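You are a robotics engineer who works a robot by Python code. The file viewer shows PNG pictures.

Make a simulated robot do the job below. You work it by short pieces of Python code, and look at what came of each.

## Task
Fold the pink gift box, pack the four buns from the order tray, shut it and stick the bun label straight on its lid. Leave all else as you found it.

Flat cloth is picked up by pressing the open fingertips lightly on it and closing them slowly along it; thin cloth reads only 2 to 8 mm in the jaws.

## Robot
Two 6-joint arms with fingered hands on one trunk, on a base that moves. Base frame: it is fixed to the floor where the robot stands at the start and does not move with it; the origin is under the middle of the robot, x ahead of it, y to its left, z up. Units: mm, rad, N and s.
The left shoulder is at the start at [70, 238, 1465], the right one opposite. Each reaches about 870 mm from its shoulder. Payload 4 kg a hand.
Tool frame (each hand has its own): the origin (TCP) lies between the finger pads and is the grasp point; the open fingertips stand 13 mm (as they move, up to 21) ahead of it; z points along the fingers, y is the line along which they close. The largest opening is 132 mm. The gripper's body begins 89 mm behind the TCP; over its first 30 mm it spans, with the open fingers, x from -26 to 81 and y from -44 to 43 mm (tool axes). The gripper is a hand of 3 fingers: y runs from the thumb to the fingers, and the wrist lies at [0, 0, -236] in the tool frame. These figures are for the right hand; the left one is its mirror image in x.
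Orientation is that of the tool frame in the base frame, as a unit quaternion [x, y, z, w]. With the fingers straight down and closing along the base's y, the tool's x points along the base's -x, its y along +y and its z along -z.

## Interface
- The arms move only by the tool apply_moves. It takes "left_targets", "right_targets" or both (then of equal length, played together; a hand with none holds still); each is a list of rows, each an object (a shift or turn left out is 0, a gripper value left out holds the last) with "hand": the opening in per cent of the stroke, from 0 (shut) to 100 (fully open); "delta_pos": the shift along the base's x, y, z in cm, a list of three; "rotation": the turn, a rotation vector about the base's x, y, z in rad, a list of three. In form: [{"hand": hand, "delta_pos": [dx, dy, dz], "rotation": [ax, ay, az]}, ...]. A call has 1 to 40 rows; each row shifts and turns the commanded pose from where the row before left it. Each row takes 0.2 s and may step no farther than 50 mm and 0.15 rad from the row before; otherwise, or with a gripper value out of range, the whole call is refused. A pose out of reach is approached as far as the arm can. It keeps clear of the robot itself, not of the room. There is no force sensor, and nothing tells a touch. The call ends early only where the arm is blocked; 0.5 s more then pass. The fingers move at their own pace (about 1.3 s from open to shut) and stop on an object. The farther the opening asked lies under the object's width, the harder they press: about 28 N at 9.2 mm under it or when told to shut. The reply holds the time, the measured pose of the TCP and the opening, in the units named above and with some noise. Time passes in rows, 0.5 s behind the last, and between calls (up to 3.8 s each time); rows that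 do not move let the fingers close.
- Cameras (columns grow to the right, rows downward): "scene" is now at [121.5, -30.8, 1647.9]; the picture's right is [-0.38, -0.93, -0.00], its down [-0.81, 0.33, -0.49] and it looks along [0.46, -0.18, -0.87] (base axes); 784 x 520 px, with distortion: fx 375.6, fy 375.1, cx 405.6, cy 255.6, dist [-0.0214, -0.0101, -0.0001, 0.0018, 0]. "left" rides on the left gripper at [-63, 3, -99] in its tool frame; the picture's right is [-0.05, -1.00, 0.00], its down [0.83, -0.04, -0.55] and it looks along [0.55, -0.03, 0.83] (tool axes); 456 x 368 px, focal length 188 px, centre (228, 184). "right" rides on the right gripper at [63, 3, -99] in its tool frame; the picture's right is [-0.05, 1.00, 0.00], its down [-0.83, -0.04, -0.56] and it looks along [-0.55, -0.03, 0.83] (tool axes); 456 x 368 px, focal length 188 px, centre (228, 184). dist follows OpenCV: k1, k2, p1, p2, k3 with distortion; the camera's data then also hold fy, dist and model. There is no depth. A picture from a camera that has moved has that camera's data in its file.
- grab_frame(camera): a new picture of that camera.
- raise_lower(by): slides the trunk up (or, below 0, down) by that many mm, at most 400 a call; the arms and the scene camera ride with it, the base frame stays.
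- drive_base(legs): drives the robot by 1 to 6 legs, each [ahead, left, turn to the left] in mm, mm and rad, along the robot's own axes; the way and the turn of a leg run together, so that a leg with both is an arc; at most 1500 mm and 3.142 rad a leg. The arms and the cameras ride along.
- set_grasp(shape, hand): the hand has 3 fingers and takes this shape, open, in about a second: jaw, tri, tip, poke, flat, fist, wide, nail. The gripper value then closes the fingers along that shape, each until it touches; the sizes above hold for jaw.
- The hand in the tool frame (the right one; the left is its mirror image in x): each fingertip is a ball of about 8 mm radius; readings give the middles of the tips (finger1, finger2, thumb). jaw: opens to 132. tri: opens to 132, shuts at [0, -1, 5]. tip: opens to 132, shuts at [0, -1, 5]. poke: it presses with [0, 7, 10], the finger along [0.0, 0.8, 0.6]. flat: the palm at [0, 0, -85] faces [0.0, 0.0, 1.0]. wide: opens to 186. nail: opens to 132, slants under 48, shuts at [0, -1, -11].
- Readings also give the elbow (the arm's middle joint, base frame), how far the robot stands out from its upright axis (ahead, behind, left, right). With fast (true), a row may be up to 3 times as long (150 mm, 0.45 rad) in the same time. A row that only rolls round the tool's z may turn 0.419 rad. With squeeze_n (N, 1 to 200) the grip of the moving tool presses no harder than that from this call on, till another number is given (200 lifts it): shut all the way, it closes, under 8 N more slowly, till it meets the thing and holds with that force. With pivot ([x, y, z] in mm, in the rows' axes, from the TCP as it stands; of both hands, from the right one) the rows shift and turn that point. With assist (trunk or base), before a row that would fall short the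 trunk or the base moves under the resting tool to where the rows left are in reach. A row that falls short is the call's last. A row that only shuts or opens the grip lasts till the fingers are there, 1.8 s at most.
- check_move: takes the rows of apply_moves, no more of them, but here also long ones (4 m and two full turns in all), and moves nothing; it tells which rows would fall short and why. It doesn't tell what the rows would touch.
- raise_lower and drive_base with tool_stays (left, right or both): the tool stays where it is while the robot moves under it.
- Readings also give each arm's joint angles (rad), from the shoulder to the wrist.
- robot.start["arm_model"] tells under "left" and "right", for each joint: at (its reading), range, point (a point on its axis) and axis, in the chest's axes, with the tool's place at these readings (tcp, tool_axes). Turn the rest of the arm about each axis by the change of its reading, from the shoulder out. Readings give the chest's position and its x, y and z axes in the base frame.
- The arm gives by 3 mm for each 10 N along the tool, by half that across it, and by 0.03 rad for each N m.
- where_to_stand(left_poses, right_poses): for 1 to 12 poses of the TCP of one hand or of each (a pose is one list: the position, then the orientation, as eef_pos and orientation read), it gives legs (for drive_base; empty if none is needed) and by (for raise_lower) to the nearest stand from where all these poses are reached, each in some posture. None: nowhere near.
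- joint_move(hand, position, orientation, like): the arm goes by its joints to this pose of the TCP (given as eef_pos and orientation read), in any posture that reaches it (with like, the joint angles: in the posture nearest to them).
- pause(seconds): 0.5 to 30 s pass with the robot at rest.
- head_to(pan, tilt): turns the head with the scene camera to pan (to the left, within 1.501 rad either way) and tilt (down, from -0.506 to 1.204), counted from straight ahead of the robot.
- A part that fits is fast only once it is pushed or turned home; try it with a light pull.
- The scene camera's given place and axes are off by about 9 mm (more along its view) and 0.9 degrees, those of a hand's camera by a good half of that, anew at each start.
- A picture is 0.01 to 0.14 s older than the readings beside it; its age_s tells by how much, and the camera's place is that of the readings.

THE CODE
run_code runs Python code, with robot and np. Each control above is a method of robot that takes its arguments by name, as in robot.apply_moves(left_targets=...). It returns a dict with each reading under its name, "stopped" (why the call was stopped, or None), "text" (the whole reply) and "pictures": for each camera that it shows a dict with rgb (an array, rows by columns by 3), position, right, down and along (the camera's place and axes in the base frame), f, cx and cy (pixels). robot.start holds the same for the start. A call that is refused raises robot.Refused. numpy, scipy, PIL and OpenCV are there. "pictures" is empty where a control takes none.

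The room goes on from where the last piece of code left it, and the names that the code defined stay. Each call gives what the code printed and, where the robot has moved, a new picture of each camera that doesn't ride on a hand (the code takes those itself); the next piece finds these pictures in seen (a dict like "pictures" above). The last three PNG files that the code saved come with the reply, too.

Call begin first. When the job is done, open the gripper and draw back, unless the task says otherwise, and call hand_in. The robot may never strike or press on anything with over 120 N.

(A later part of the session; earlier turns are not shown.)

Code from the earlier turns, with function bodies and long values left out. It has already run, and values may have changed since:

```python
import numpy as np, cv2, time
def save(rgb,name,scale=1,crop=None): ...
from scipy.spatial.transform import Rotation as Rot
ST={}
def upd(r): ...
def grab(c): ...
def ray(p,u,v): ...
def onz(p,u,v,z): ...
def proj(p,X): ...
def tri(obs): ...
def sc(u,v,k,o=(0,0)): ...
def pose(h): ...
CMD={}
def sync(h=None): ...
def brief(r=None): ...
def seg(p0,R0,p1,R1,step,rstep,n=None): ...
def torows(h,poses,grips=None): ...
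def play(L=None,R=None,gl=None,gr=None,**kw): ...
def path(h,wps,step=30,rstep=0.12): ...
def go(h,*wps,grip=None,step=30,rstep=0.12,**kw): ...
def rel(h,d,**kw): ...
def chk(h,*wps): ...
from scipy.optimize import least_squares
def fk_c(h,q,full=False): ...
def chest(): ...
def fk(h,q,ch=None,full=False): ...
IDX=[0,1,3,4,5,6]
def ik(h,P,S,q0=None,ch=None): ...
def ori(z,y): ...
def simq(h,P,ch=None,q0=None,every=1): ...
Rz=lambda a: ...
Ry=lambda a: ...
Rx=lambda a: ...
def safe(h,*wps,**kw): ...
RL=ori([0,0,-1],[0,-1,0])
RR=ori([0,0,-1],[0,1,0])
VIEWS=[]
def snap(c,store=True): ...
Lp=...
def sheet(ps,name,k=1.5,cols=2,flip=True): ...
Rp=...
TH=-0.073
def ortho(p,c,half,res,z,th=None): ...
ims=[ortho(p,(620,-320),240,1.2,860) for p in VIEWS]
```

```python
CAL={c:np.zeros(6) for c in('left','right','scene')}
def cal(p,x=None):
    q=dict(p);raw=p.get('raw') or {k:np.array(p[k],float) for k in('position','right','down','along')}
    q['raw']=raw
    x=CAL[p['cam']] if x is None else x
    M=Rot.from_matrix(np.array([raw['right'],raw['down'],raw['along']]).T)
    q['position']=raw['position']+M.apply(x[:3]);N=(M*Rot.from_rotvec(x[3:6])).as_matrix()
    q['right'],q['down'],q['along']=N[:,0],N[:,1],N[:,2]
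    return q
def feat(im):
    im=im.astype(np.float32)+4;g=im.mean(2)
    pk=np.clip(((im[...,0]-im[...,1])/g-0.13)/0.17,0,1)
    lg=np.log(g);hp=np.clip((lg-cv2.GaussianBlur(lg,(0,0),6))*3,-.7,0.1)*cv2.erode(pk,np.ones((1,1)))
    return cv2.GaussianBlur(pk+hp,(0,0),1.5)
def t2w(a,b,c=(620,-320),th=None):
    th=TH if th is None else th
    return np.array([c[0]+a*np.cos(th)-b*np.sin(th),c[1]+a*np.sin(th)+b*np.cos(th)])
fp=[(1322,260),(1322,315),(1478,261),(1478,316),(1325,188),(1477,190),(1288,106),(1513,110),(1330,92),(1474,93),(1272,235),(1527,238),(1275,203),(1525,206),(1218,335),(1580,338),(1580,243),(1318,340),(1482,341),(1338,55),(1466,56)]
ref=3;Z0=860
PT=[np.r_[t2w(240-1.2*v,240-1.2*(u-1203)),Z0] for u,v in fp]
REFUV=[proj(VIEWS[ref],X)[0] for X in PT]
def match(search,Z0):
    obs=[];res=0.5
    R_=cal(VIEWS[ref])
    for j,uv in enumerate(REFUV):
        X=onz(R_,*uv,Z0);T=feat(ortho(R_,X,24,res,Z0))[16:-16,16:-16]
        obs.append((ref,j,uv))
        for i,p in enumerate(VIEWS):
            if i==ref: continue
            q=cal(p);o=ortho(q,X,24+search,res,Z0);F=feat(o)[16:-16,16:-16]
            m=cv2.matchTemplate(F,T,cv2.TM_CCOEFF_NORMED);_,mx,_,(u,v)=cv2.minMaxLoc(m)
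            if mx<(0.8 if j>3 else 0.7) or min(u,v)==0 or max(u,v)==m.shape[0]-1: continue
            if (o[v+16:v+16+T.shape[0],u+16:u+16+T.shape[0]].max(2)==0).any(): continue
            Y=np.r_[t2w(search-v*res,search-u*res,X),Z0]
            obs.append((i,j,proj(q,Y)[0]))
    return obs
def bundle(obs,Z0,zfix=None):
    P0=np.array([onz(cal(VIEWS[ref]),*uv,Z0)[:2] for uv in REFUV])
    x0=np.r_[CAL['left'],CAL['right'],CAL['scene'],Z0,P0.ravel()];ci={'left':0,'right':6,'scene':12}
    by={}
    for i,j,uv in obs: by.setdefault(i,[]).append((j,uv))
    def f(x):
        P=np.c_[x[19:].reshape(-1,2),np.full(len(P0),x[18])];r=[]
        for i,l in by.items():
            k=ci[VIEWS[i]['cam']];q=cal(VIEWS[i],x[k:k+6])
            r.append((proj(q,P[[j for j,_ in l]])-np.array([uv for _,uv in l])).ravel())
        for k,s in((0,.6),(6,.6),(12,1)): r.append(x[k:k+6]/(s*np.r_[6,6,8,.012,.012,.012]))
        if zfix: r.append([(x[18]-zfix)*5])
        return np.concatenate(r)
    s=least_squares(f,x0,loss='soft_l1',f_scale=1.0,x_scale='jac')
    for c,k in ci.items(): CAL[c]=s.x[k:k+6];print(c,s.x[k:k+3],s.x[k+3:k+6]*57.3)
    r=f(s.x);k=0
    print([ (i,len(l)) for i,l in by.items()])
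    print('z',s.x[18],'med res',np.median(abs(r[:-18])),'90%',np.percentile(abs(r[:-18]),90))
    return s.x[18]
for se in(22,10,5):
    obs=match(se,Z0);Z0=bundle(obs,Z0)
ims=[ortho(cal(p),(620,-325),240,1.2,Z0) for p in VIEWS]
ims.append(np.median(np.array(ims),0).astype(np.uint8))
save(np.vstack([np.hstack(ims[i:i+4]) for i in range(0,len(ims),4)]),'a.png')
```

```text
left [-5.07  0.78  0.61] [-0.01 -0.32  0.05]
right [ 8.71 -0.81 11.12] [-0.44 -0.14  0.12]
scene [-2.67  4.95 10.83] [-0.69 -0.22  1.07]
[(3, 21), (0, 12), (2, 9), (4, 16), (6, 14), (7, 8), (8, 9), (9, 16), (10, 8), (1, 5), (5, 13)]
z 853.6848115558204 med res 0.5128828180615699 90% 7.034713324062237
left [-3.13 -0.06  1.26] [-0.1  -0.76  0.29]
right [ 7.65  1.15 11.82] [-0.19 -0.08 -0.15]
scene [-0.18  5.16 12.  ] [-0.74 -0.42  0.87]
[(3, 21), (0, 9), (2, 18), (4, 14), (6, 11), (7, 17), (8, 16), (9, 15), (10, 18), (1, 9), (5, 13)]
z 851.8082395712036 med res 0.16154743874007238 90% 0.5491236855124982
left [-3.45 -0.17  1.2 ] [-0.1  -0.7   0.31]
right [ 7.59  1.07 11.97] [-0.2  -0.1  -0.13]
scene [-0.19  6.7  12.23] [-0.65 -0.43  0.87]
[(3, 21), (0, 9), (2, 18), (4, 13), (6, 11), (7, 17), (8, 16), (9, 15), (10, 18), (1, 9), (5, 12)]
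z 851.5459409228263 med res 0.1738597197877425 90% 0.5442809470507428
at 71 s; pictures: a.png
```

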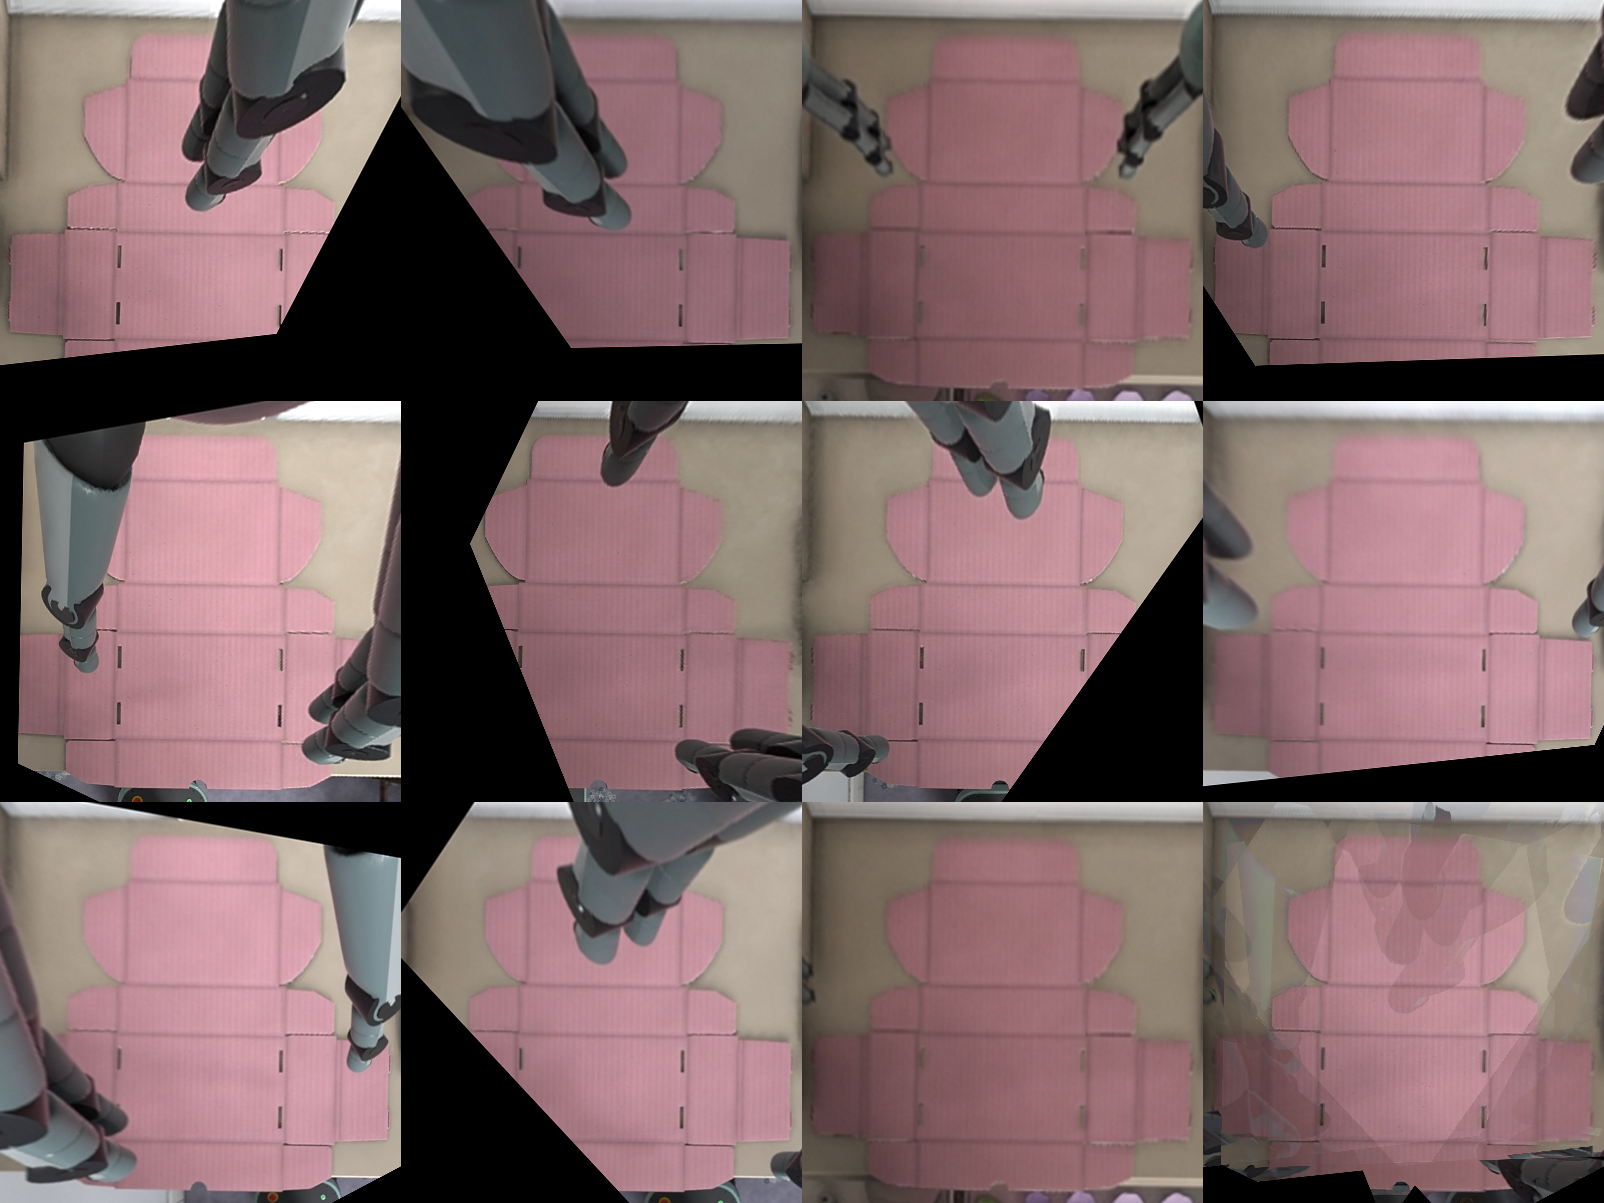

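```python
def fingermask(cam):
    m=np.ones((368,456),np.uint8)*255
    if cam=='left':
        polys=[[(0,0),(130,0),(128,110),(122,210),(80,212),(25,140)],[(290,0),(430,0),(420,170),(360,235),(312,230),(310,120)],[(0,0),(456,0),(456,15),(0,15)]]
    else:
        polys=[[(0,0),(150,0),(135,200),(125,240),(80,240),(0,175)],[(355,0),(456,0),(456,150),(385,210),(340,210),(355,100)]]
    for P in polys: cv2.fillPoly(m,[np.array(P,np.int32)],0)
    return m[::-1,::-1].copy()
def mosaic(vs,c,half,res,z,th):
    acc=0;W=0
    for p in vs:
        q=cal(p);o=ortho(q,c,half,res,z,th).astype(np.float32)
        q2=dict(q);q2['rgb']=cv2.GaussianBlur(cv2.erode(fingermask(p['cam']),np.ones((5,5)),borderValue=0),(0,0),1);m=ortho(q2,c,half,res,z,th)/255.
        hx,hy=half;a=np.arange(hx,-hx-1e-6,-res);b=np.arange(hy,-hy-1e-6,-res);A,B=np.meshgrid(a,b,indexing='ij')
        X=np.stack([c[0]+A*np.cos(th)-B*np.sin(th),c[1]+A*np.sin(th)+B*np.cos(th),A*0+z],-1)-q['position']
        d=np.linalg.norm(X,axis=-1);w=(m>.95)*((-X[...,2]/d)*(150/d)**2)**3*(1 if p['cam']=='left' else .2)
        acc=acc+o*w[...,None];W=W+w
    return (acc/(W[...,None]+1e-12)).clip(0,255).astype(np.uint8)
def grid(im,half,res,step=20,off=(0,0)):
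    im=im.copy();hx,hy=half
    for a in np.arange(-1000,1000,step):
        v=int(round((hx-(a-off[0]))/res))
        if 0<=v<im.shape[0]:
            im[v,::4]=(0,0,255);cv2.putText(im,str(a),(2,v-2),0,0.4,(0,0,160),1)
        u=int(round((hy-(a-off[1]))/res))
        if 0<=u<im.shape[1]:
            im[::4,u]=(0,0,255);cv2.putText(im,str(a),(u+2,12),0,0.4,(0,0,160),1)
    return im
sl=np.array([onz(cal(VIEWS[ref]),*uv,Z0) for uv in REFUV[:4]]);print(sl)
hv=[p for p in VIEWS if p['cam']!='scene']
thb=-0.082
C0=sl.mean(0)[:2];print(C0)
M=mosaic(hv,t2w(90,0,C0,thb),(240,260),0.33,Z0,thb)
save(grid(M,(240,260),0.33,20,(90,0)),'a.png')
```

```text
[[ 560.52 -224.51  851.55]
 [ 492.05 -218.83  851.55]
 [ 543.57 -419.67  851.55]
 [ 474.78 -413.58  851.55]]
[ 517.73 -319.15]
at 71 s; pictures: a.png
```

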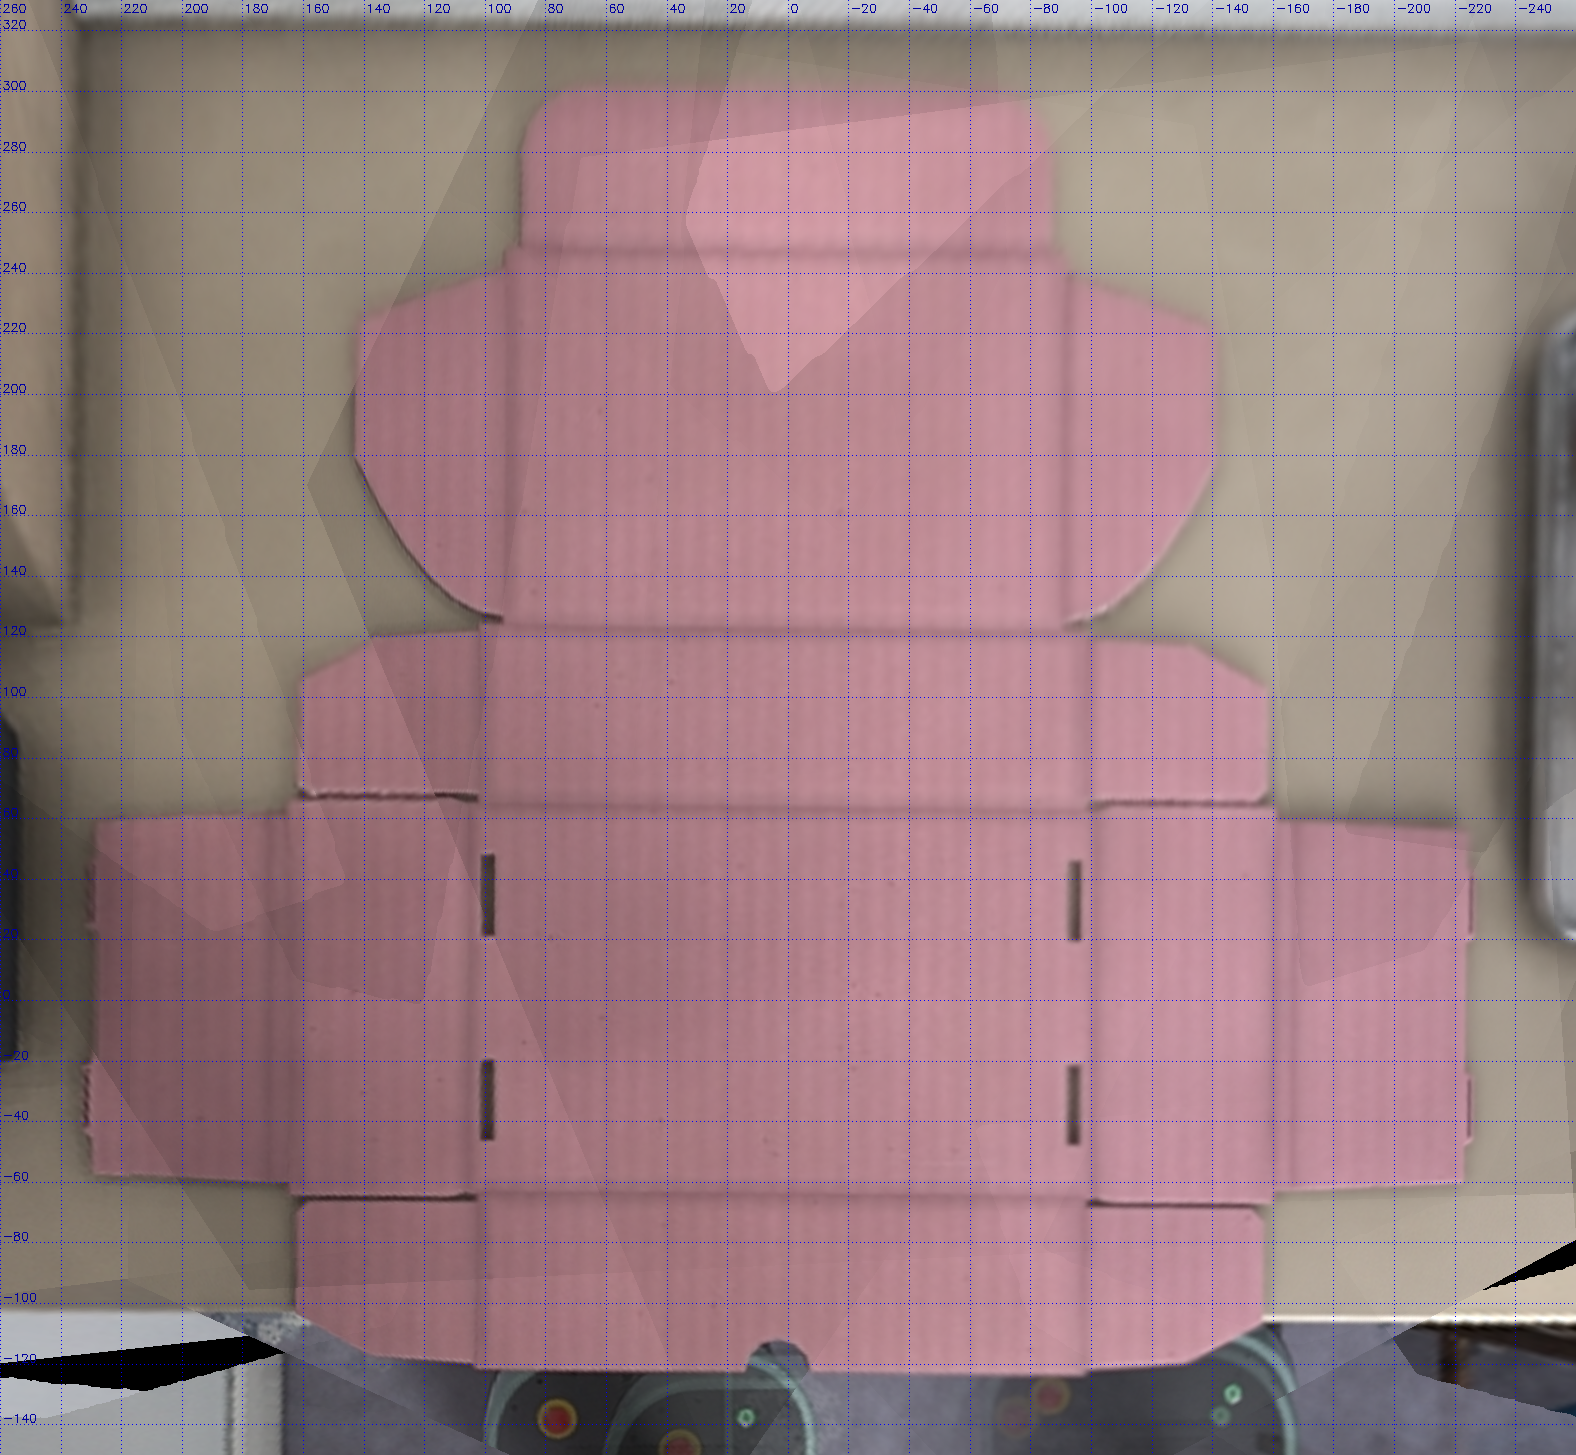

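```python
TH=-0.091
C0=t2w(0,2.2,C0,thb);print(C0)
TO=np.r_[C0,850.0];TR=Rz(TH)
def W(p): return TR.apply(np.array(p,float))+TO
def Ti(p): return TR.inv().apply(np.array(p,float)-TO)
def WO(z,y): return TR*ori(z,y)
def TP(p,z,y): return (W(p),WO(z,y))
def brief():
    for h in('left','right'):
        p,R=pose(h); cp,cR=CMD[h];R2=TR.inv()*R
        print(h[0],Ti(p).round(1),'z',R2.apply([0,0,1]).round(2),'y',R2.apply([0,1,0]).round(2),'w',ST[h+'_grip_width'],'err',TR.inv().apply(p-cp).round(1),round((R*cR.inv()).magnitude(),3),'j',np.round(ST[h+'_joint angles'],2)[IDX])
    if ST.get('stopped'): print('STOPPED',ST['stopped'])
def tips(h):
    p,R=pose(h);return Ti(R.apply(np.array(ST[h+'_fingertips']))+p)
def snap(c,store=False):
    p=dict(grab(c));p['cam']=c;p['st']=dict(ST);p=cal(p)
    if store: VIEWS.append(p)
    return p
r=upd(robot.drive_base(legs=[[0,60,-0.012]]));print(r['stopped'])
upd(robot.pause(seconds=2));sync();brief();print(ST['robot x, y, heading'],Ti(ST['chest position']))
w=TP([-110,0,380],[0,1,0],[-0.79,0,-0.61])
wps=[TP([-40,-220,260],[0,.5,-1],[-.5,1,0]),w]
print(simq('right',path('right',wps),every=4));print(chk('right',*wps))
```

```text
[ 517.91 -316.96]
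None
l [-16.5 288.6 210. ] z [ 0.  0. -1.] y [ 0.08 -1.   -0.  ] w 131.8 err [0. 0. 0.] 0.0 j [ 0.43  0.17  1.59  0.17 -2.01 -1.49]
r [  25.7 -267.   210.2] z [-0. -0. -1.] y [-0.08  1.   -0.  ] w 132.1 err [0. 0. 0.] 0.0 j [ 0.55  0.06  1.41  0.05 -1.96 -1.66]
[-28.6, -275.6, -0.088] [-540.6    -9.31  613.3 ]
[[ 0.52  0.09  0.    1.47  0.18 -1.98 -1.69  0.  ]
 [ 0.4   0.25  0.    1.68  0.7  -2.01 -1.77  1.63]
 [ 0.25  0.32  0.    1.9   0.98 -1.82 -1.94  0.  ]
 [ 0.1   0.33  0.    2.02  1.17 -1.55 -2.27  0.  ]
 [ 0.03  0.24  0.    2.02  1.35 -1.42 -2.73  0.  ]
 [ 0.06  0.07  0.    2.01  1.41 -1.52 -3.   29.61]
 [ 0.11 -0.02  0.    2.03  1.4  -1.62 -3.   63.08]]
right hand would fall short: row 2 (row 2: joint 6 at its end (1 is at the shoulder); short by 54.0 mm and 0.419 rad; another posture of the arm reaches the last pose; with assist the robot looks for a place from which the rows are in reach)
right fingertips at the last pose, as now bent (base frame): [[359.0, -296.0, 1175.0], [344.0, -295.0, 1194.0], [468.0, -307.0, 1276.0]]
at 75 s; pictures: scene
```

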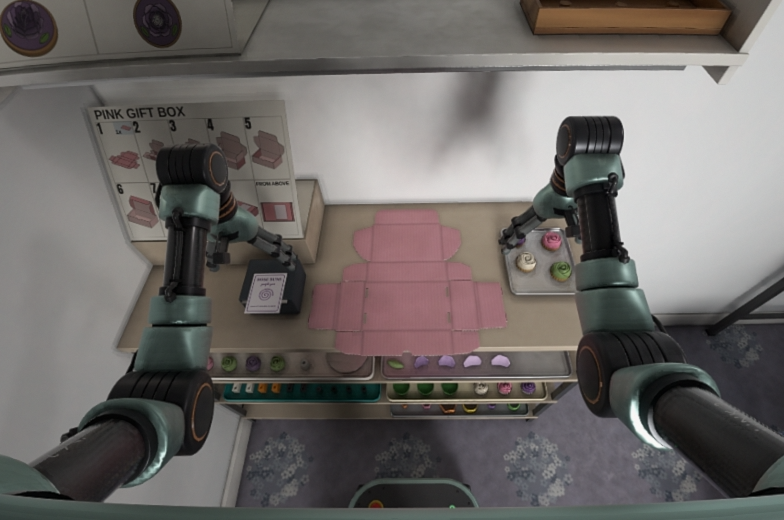

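```python
w=TP([-110,-60,400],[0,1,0],[0.79,0,0.61])
wps=[TP([-40,-200,260],[0,.6,-1],[.5,1,0]),w]
print(simq('right',path('right',wps),every=4))
def hand(h,g,n=1,**kw):
    P=[CMD[h]]*n
    return play(L=P,gl=g,**kw) if h=='left' else play(R=P,gr=g,**kw)
def shape(h,s): 
    r=upd(robot.set_grasp(shape=s,hand=h)); 
    if r['stopped']: print(r['stopped'])
def toolview(p,h,res=0.5):
    P,R=pose(h);zz=np.arange(-170,40,res);yy=np.arange(110,-110,-res);Y,Z=np.meshgrid(yy,zz,indexing='ij')
    X=R.apply(np.stack([Y*0,Y,Z],-1).reshape(-1,3))+P;uv=proj(p,X).astype(np.float32)
    im=cv2.remap(np.ascontiguousarray(p['rgb']),uv[:,0].reshape(Y.shape),uv[:,1].reshape(Y.shape),cv2.INTER_CUBIC)
    im=(255*(im/255.)**0.6).astype(np.uint8)
    for y in range(-100,101,20): im[int((110-y)/res),::5]=(255,0,0) if y==0 else (0,0,255)
    for z in range(-160,40,20): im[::5,int((z+170)/res)]=(255,0,0) if z==0 else (0,0,255)
    return im
if safe('right',*wps):
    ims=[]
    for s_,g in [('jaw',100),('jaw',45),('jaw',0),('tip',0),('nail',30),('nail',0),('poke',None),('flat',None),('fist',None),('tip',100),('tri',0),('wide',100)]:
        if ST['right_shape']!=s_: shape('right',s_)
        if g is not None: hand('right',g)
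        upd(robot.pause(seconds=0.5))
        im=toolview(snap('scene'),'right');cv2.putText(im,f'{s_} {g}',(5,20),0,0.7,(255,255,0),2);ims.append(im)
        print(s_,g,ST['right_grip_width'],ST['right_fingertips'])
    save(np.vstack([np.hstack(ims[i:i+4]) for i in range(0,len(ims),4)]),'a.png')
    shape('right','jaw')
```

```text
[[ 0.55  0.09  0.    1.42  0.17 -1.99 -1.54  0.  ]
 [ 0.44  0.21  0.    1.6   0.66 -2.01 -1.    6.16]
 [ 0.36  0.3   0.    1.71  1.13 -1.92 -0.58  0.  ]
 [ 0.25  0.32  0.    1.77  1.54 -1.72 -0.37  0.  ]
 [ 0.1   0.22  0.    1.87  1.78 -1.5  -0.26  0.  ]
 [ 0.1   0.22  0.    1.87  1.78 -1.5  -0.26  0.  ]]
NOT REACH right right hand would fall short: row 1, 2 (row 1: joint 5 at its end (1 is at the shoulder); short by 84.0 mm and 0.628 rad; another posture of the arm reaches the last pose; with assist the robot looks for a place from which the rows are in reach)
right fingertips at the last pose, as now bent (base frame): [[455.0, -365.0, 1305.0], [470.0, -366.0, 1286.0], [345.0, -356.0, 1204.0]]
at 75 s; pictures: scene
```

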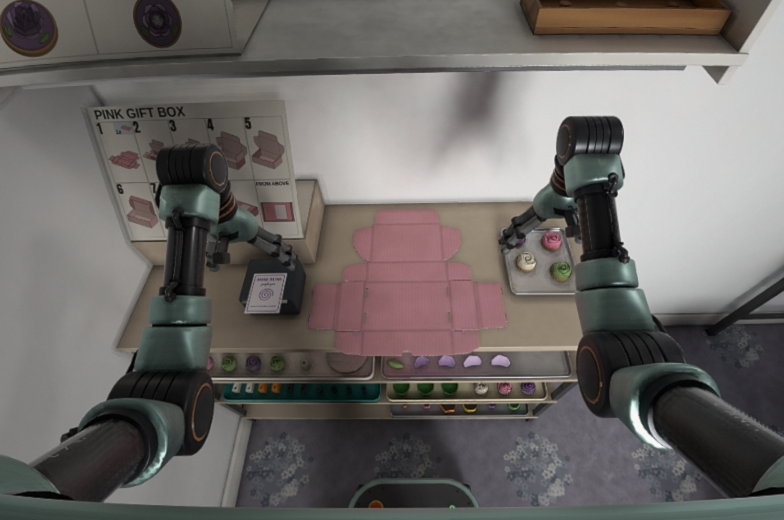

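```python
wps=[TP([0,-160,220],[0.15,.8,-1],[.5,1,0]),TP([-60,-80,300],[0.05,1,-0.3],[0.79,0.1,0.61]),w]
def shapes_sheet():
    ims=[]
    for s_,g in [('jaw',100),('jaw',45),('jaw',0),('tip',0),('nail',30),('nail',0),('poke',None),('flat',None),('fist',None),('tip',100),('tri',0),('wide',100)]:
        if ST['right_shape']!=s_: shape('right',s_)
        if g is not None: hand('right',g)
        upd(robot.pause(seconds=0.5))
        im=toolview(snap('scene'),'right');cv2.putText(im,f'{s_} {g}',(5,20),0,0.7,(255,255,0),2);ims.append(im)
        print(s_,g,ST['right_grip_width'],ST['right_fingertips'])
    save(np.vstack([np.hstack(ims[i:i+4]) for i in range(0,len(ims),4)]),'a.png')
    shape('right','jaw')
if safe('right',*wps): shapes_sheet()
```

```text
jaw 100 132.1 [[12.2, 73.6, 4.2], [-13.0, 74.4, 5.5], [0.5, -75.3, 4.1]]
jaw 45 59.2 [[12.5, 38.0, 5.2], [-11.9, 38.2, 5.2], [0.3, -38.0, 4.1]]
jaw 0 0.0 [[11.9, 2.8, 3.8], [-12.1, 3.1, 4.5], [-0.2, 0.5, 0.6]]
tip 0 0.2 [[12.5, 0.6, 2.9], [-12.4, 0.5, 3.0], [-0.3, -0.8, 0.8]]
nail 30 40.3 [[11.3, 28.1, -11.0], [-11.7, 27.5, -11.0], [0.5, -29.0, -12.0]]
nail 0 0.0 [[11.6, 1.2, -13.7], [-11.9, 0.1, -13.6], [-0.5, -2.6, -14.9]]
poke None 0.0 [[12.7, 16.1, -19.7], [-11.8, 16.3, -19.7], [1.0, 28.0, -15.7]]
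flat None 0.0 [[11.9, 12.5, 13.0], [-11.9, 13.7, 14.9], [-0.2, 21.3, 2.0]]
fist None 0.0 [[11.9, -34.5, -74.4], [-11.3, -35.2, -75.6], [-0.4, 8.2, -6.9]]
tip 100 57.9 [[11.4, -45.2, -28.9], [-11.7, -45.0, -28.6], [0.3, -27.9, 13.7]]
tri 0 0.0 [[12.1, -27.8, -18.1], [-12.2, -27.9, -17.7], [-0.2, -0.5, 2.9]]
wide 100 185.8 [[12.4, 102.7, -12.7], [-12.0, 102.3, -11.7], [-0.7, -101.9, -15.5]]
at 118 s; pictures: scene, a.png
```

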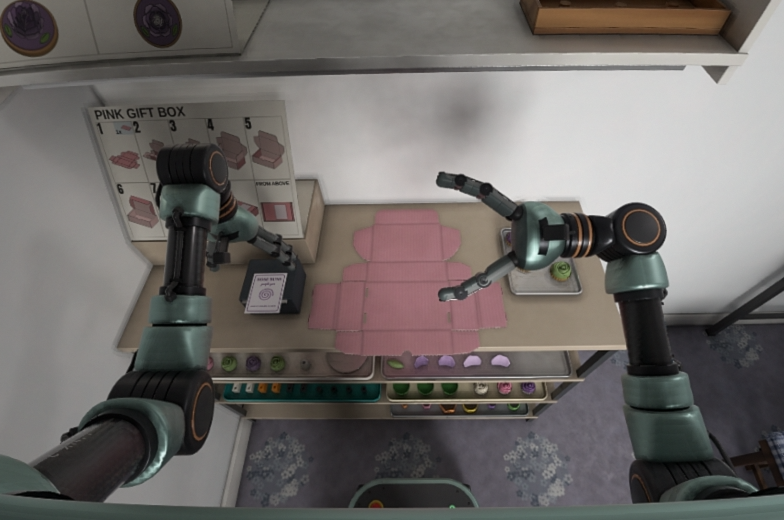

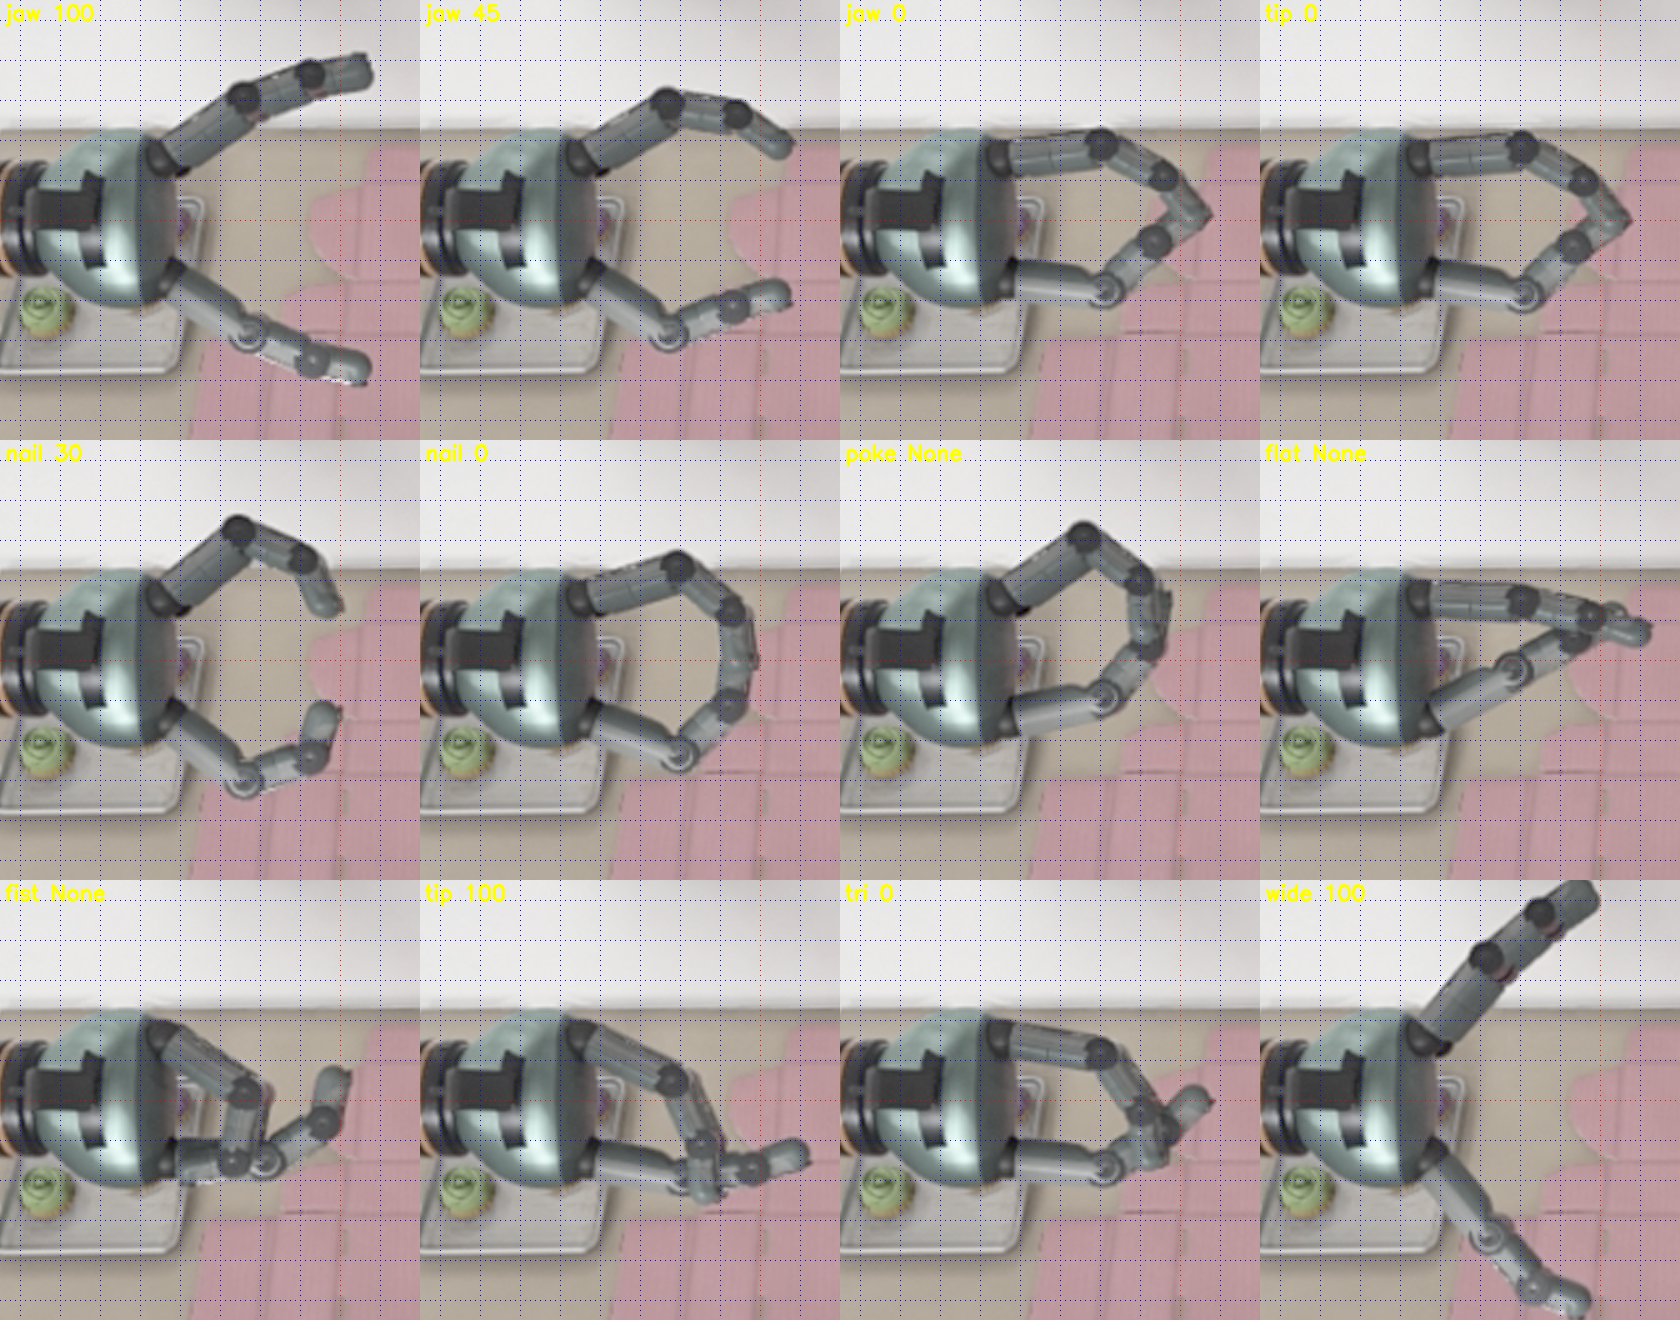

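```python
print(ST['right_fingertips'])
ims=[]
for s_,g in [('poke',None),('flat',None),('jaw',25),('jaw',10),('jaw',70),('nail',45),('nail',15),('nail',60)]:
    if ST['right_shape']!=s_:
        if ST['right_shape'] in('poke','flat'): shape('right','wide')
        hand('right',100); shape('right',s_)
    if g is not None: hand('right',g)
    upd(robot.pause(seconds=0.5))
    im=toolview(snap('scene'),'right');cv2.putText(im,f'{s_} {g}',(5,20),0,0.7,(255,255,0),2);ims.append(im)
    print(s_,g,ST['right_grip_width'],ST['right_fingertips'])
    if s_=='nail' and g==15: save(snap('right')['rgb'][::-1,::-1],'b.png',2)
save(np.vstack([np.hstack(ims[i:i+4]) for i in range(0,len(ims),4)]),'a.png')
hand('right',100);shape('right','jaw');print(ST['right_fingertips'])
```

```text
[[12.8, 76.3, 4.0], [-12.7, 74.7, 3.7], [0.5, -75.1, 3.4]]
poke None 0.0 [[12.0, 15.0, -20.4], [-12.3, 15.3, -20.3], [-0.6, 27.5, -14.1]]
flat None 0.1 [[11.3, 24.9, 15.8], [-12.4, 23.8, 16.5], [0.3, 21.2, 2.0]]
jaw 25 32.5 [[11.8, 25.3, 4.9], [-11.9, 24.9, 4.9], [-0.1, -25.7, 3.7]]
jaw 10 12.1 [[12.0, 13.6, 5.6], [-12.0, 14.2, 4.7], [0.8, -14.1, 4.3]]
jaw 70 90.8 [[11.8, 52.4, 5.2], [-11.5, 53.5, 4.4], [0.3, -55.2, 5.2]]
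nail 45 59.0 [[12.0, 37.4, -3.8], [-12.3, 37.2, -4.2], [-0.3, -38.0, -4.1]]
nail 15 19.2 [[12.0, 17.9, -11.6], [-11.9, 17.9, -11.6], [0.4, -19.1, -12.3]]
nail 60 79.1 [[12.0, 46.6, 5.1], [-12.0, 47.7, 4.9], [-0.4, -48.2, 4.5]]
[[11.4, 73.8, 6.0], [-11.8, 73.9, 5.7], [0.4, -75.3, 4.6]]
at 143 s; pictures: scene, b.png, a.png
```

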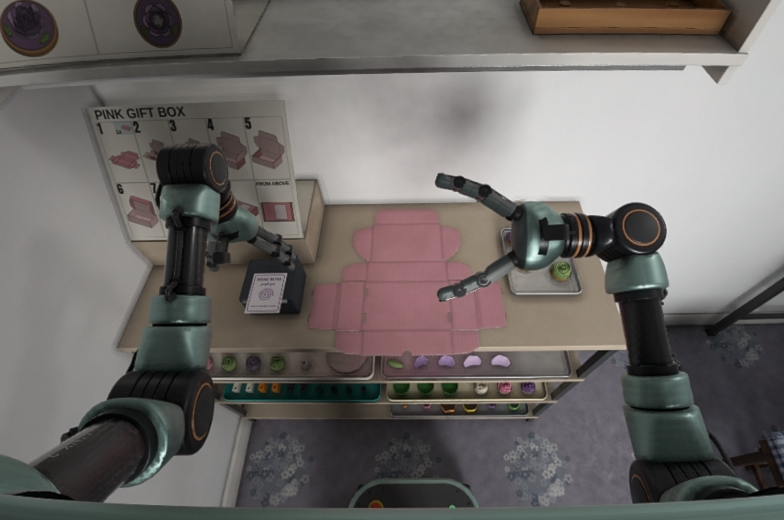

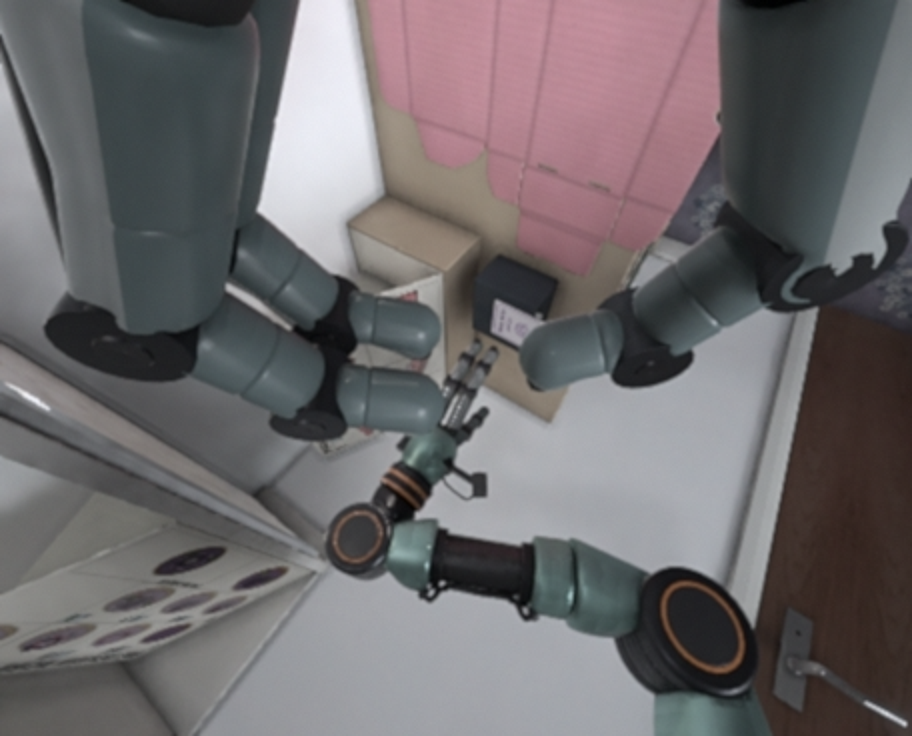

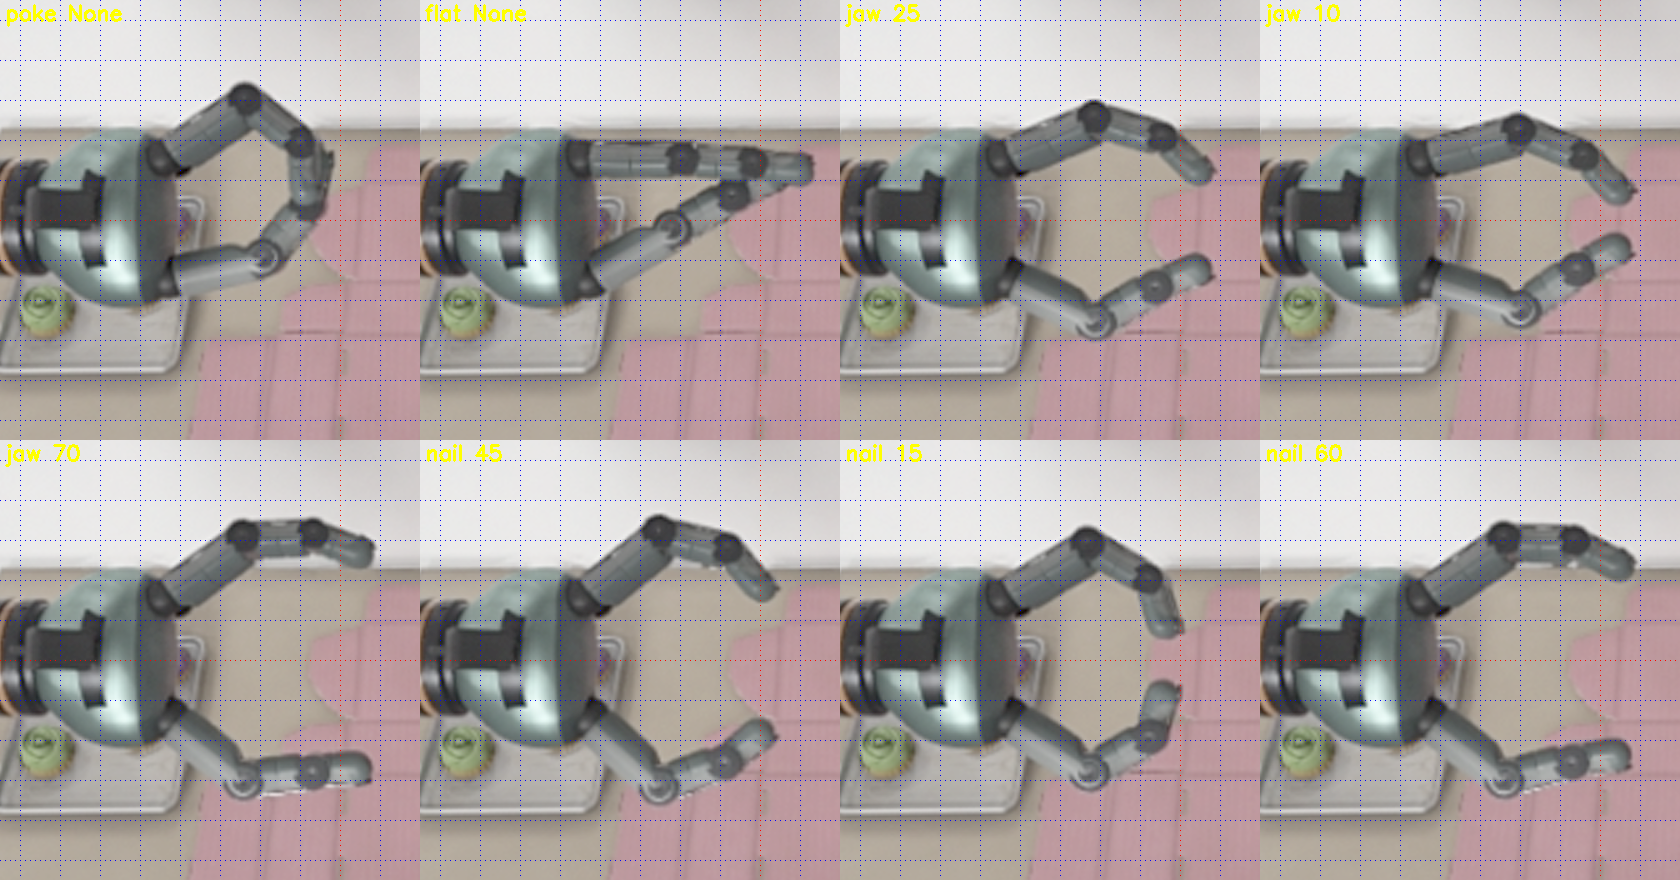

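```python
def mir(P): return [(a,-b) for a,b in P]
earB=[(67,100.3),(67,157),(70,160.3),(106,160.3),(119,135),(121,100.3)]
earF=[(-a,b) for a,b in earB]
wing=[(125.5,92.5),(128,102),(134,113),(146,124),(160,133),(178,142),(224,142),(239,92.5)]
PAN={'base':(None,None,None,[(-64,-102.7),(-64,102.7),(64,102.7),(64,-102.7)]),
'F':('base',(-64,0),(0,1),[(-64,-100.3),(-64,100.3),(-123,100.3),(-123,10),(-113,0),(-123,-10),(-123,-100.3)]),
'B':('base',(64,0),(0,-1),[(64,-100.3),(64,100.3),(122.5,100.3),(122.5,-100.3)]),
'eFL':('F',(0,100.3),(1,0),earF),'eFR':('F',(0,-100.3),(-1,0),mir(earF)),
'eBL':('B',(0,100.3),(1,0),earB),'eBR':('B',(0,-100.3),(-1,0),mir(earB)),
'lid':('B',(122.5,0),(0,-1),[(122.5,-92.5),(122.5,92.5),(246.5,92.5),(246.5,-92.5)]),
'wL':('lid',(0,92.5),(1,0),wing),'wR':('lid',(0,-92.5),(-1,0),mir(wing)),
'tuck':('lid',(246.5,0),(0,-1),[(246.5,88),(282,88),(295,82),(301,70),(301,-70),(295,-82),(282,-88),(246.5,-88)])}
for s_,k in(('L',1),('R',-1)):
    m=(lambda P:P) if k>0 else mir
    PAN['s'+s_]=('base',(0,102.7*k),(k,0),m([(-65,102.7),(65,102.7),(65,163),(-65,163)]))
    PAN['p'+s_]=('s'+s_,(0,163*k),(k,0),m([(-61,163),(61,163),(61,169),(-61,169)]))
    PAN['i'+s_]=('p'+s_,(0,169*k),(k,0),m([(-60.5,169),(60.5,169),(58.5,226.5),(-58.5,226.5)]))
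BOX={'x':0.,'y':0.,'th':0.,'z':1.,'pitch':0.,'roll':0.}
for k in PAN:
    if k!='base': BOX[k]=0.
def frames(B):
    F={'base':(Rot.from_euler('xyz',[B['roll'],B['pitch'],B['th']],degrees=True).as_matrix(),np.array([B['x'],B['y'],B['z']]))}
    for k,(par,p,ax,_) in PAN.items():
        if par is None: continue
        R,t=F[par];p=np.r_[p,0.];Ri=Rot.from_rotvec(np.r_[ax,0.]*np.radians(B[k])).as_matrix()
        F[k]=(R@Ri,t+R@(p-Ri@p))
    return F
def bpt(k,a,b,n=0,B=None):
    R,t=frames(B or BOX)[k];return R@np.array([a,b,n],float)+t
def polys(B):
    F=frames(B);return {k:np.c_[np.array(PAN[k][3],float),np.zeros(len(PAN[k][3]))]@F[k][0].T+F[k][1] for k in PAN}
def draw(p,B=None,k=2,crop=None,flip=None,model=True,pts=None,gamma=None):
    im=np.ascontiguousarray(p['rgb']);H,W_=im.shape[:2]
    if gamma is None: gamma=0.75 if p['cam']=='scene' else 1
    im=(255*(im/255.)**gamma).astype(np.uint8)
    im=cv2.resize(im,None,fx=k,fy=k,interpolation=cv2.INTER_CUBIC)
    if model:
        for n,P in polys(B or BOX).items():
            X=W(P)
            for i in range(len(X)):
                S=np.linspace(X[i],X[(i+1)%len(X)],5);S=S[(S-p['position'])@p['along']>15]
                if len(S)<2: continue
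                uv=((proj(p,S)+.5)*k-.5).clip(-5e3,5e3)
                cv2.polylines(im,[(uv*16).astype(np.int32)],False,(0,255,255),1,cv2.LINE_AA,4)
    if pts is not None:
        for u in (proj(p,W(pts))+.5)*k-.5: cv2.circle(im,(int(u[0]),int(u[1])),3,(255,255,0),1,cv2.LINE_AA)
    if crop: im=im[int(crop[1]*k):int(crop[3]*k),int(crop[0]*k):int(crop[2]*k)]
    if flip is None: flip=p['down'][2]>0
    if flip: im=im[::-1,::-1]
    return np.ascontiguousarray(im)
def scrop(p,c=(60,0,40),w=220,h=170):
    u,v=proj(p,W(c))[0];u=int(np.clip(u-w/2,0,784-w));v=int(np.clip(v-h/2,0,520-h));return (u,v,u+w,v+h)
SN={}
def look(model=True,cams=('left','right'),c=(60,0,40),w=260,h=200,k=4):
    p=SN['scene']=snap('scene');cr=SN['crop']=scrop(p,c,w,h);SN['k']=k
    save(draw(p,k=k,crop=cr,model=model),'s.png')
    ims=[]
    for c_ in cams:
        SN[c_]=snap(c_);ims.append(draw(SN[c_],k=2,model=model))
    if ims: save(np.hstack(ims),'h.png')
ok=safe('right',TP([-60,-100,300],[0.05,1,-0.3],[0.79,0.1,0.61]),TP([0,-160,220],[0.15,.8,-1],[.5,1,0]),TP([30,-170,330],[0.5,.5,-1],[0,1,0]))
ok=ok and safe('left',TP([10,220,240],[0.2,-.3,-1],[0,-1,0]),TP([30,170,330],[0.5,-.5,-1],[0,-1,0]))
if ok:
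    r=upd(robot.drive_base(legs=[[-60,8,0]]));print(r['stopped'])
    if not r['stopped']:
        r=upd(robot.raise_lower(by=-160));print(r['stopped'])
upd(robot.head_to(pan=0,tilt=0.85))
upd(robot.pause(seconds=2));sync();brief();print(ST['robot x, y, heading'],Ti(ST['chest position']))
look()
```

```text
None
None
l [-32.7 180.5 170.7] z [ 0.41 -0.41 -0.82] y [-0.19 -0.91  0.36] w 131.8 err [0. 0. 0.] 0.0 j [ 0.4   0.16  1.91  0.6  -1.79 -1.42]
r [ -29.5 -161.2  170.5] z [ 0.41  0.4  -0.82] y [-0.18  0.91  0.36] w 132.1 err [0. 0. 0.] 0.0 j [ 0.4   0.08  1.92  0.51 -1.81 -1.43]
[-85.8, -262.0, -0.083] [-601.34   -2.8   454.4 ]
at 156 s; pictures: scene, s.png, h.png
```

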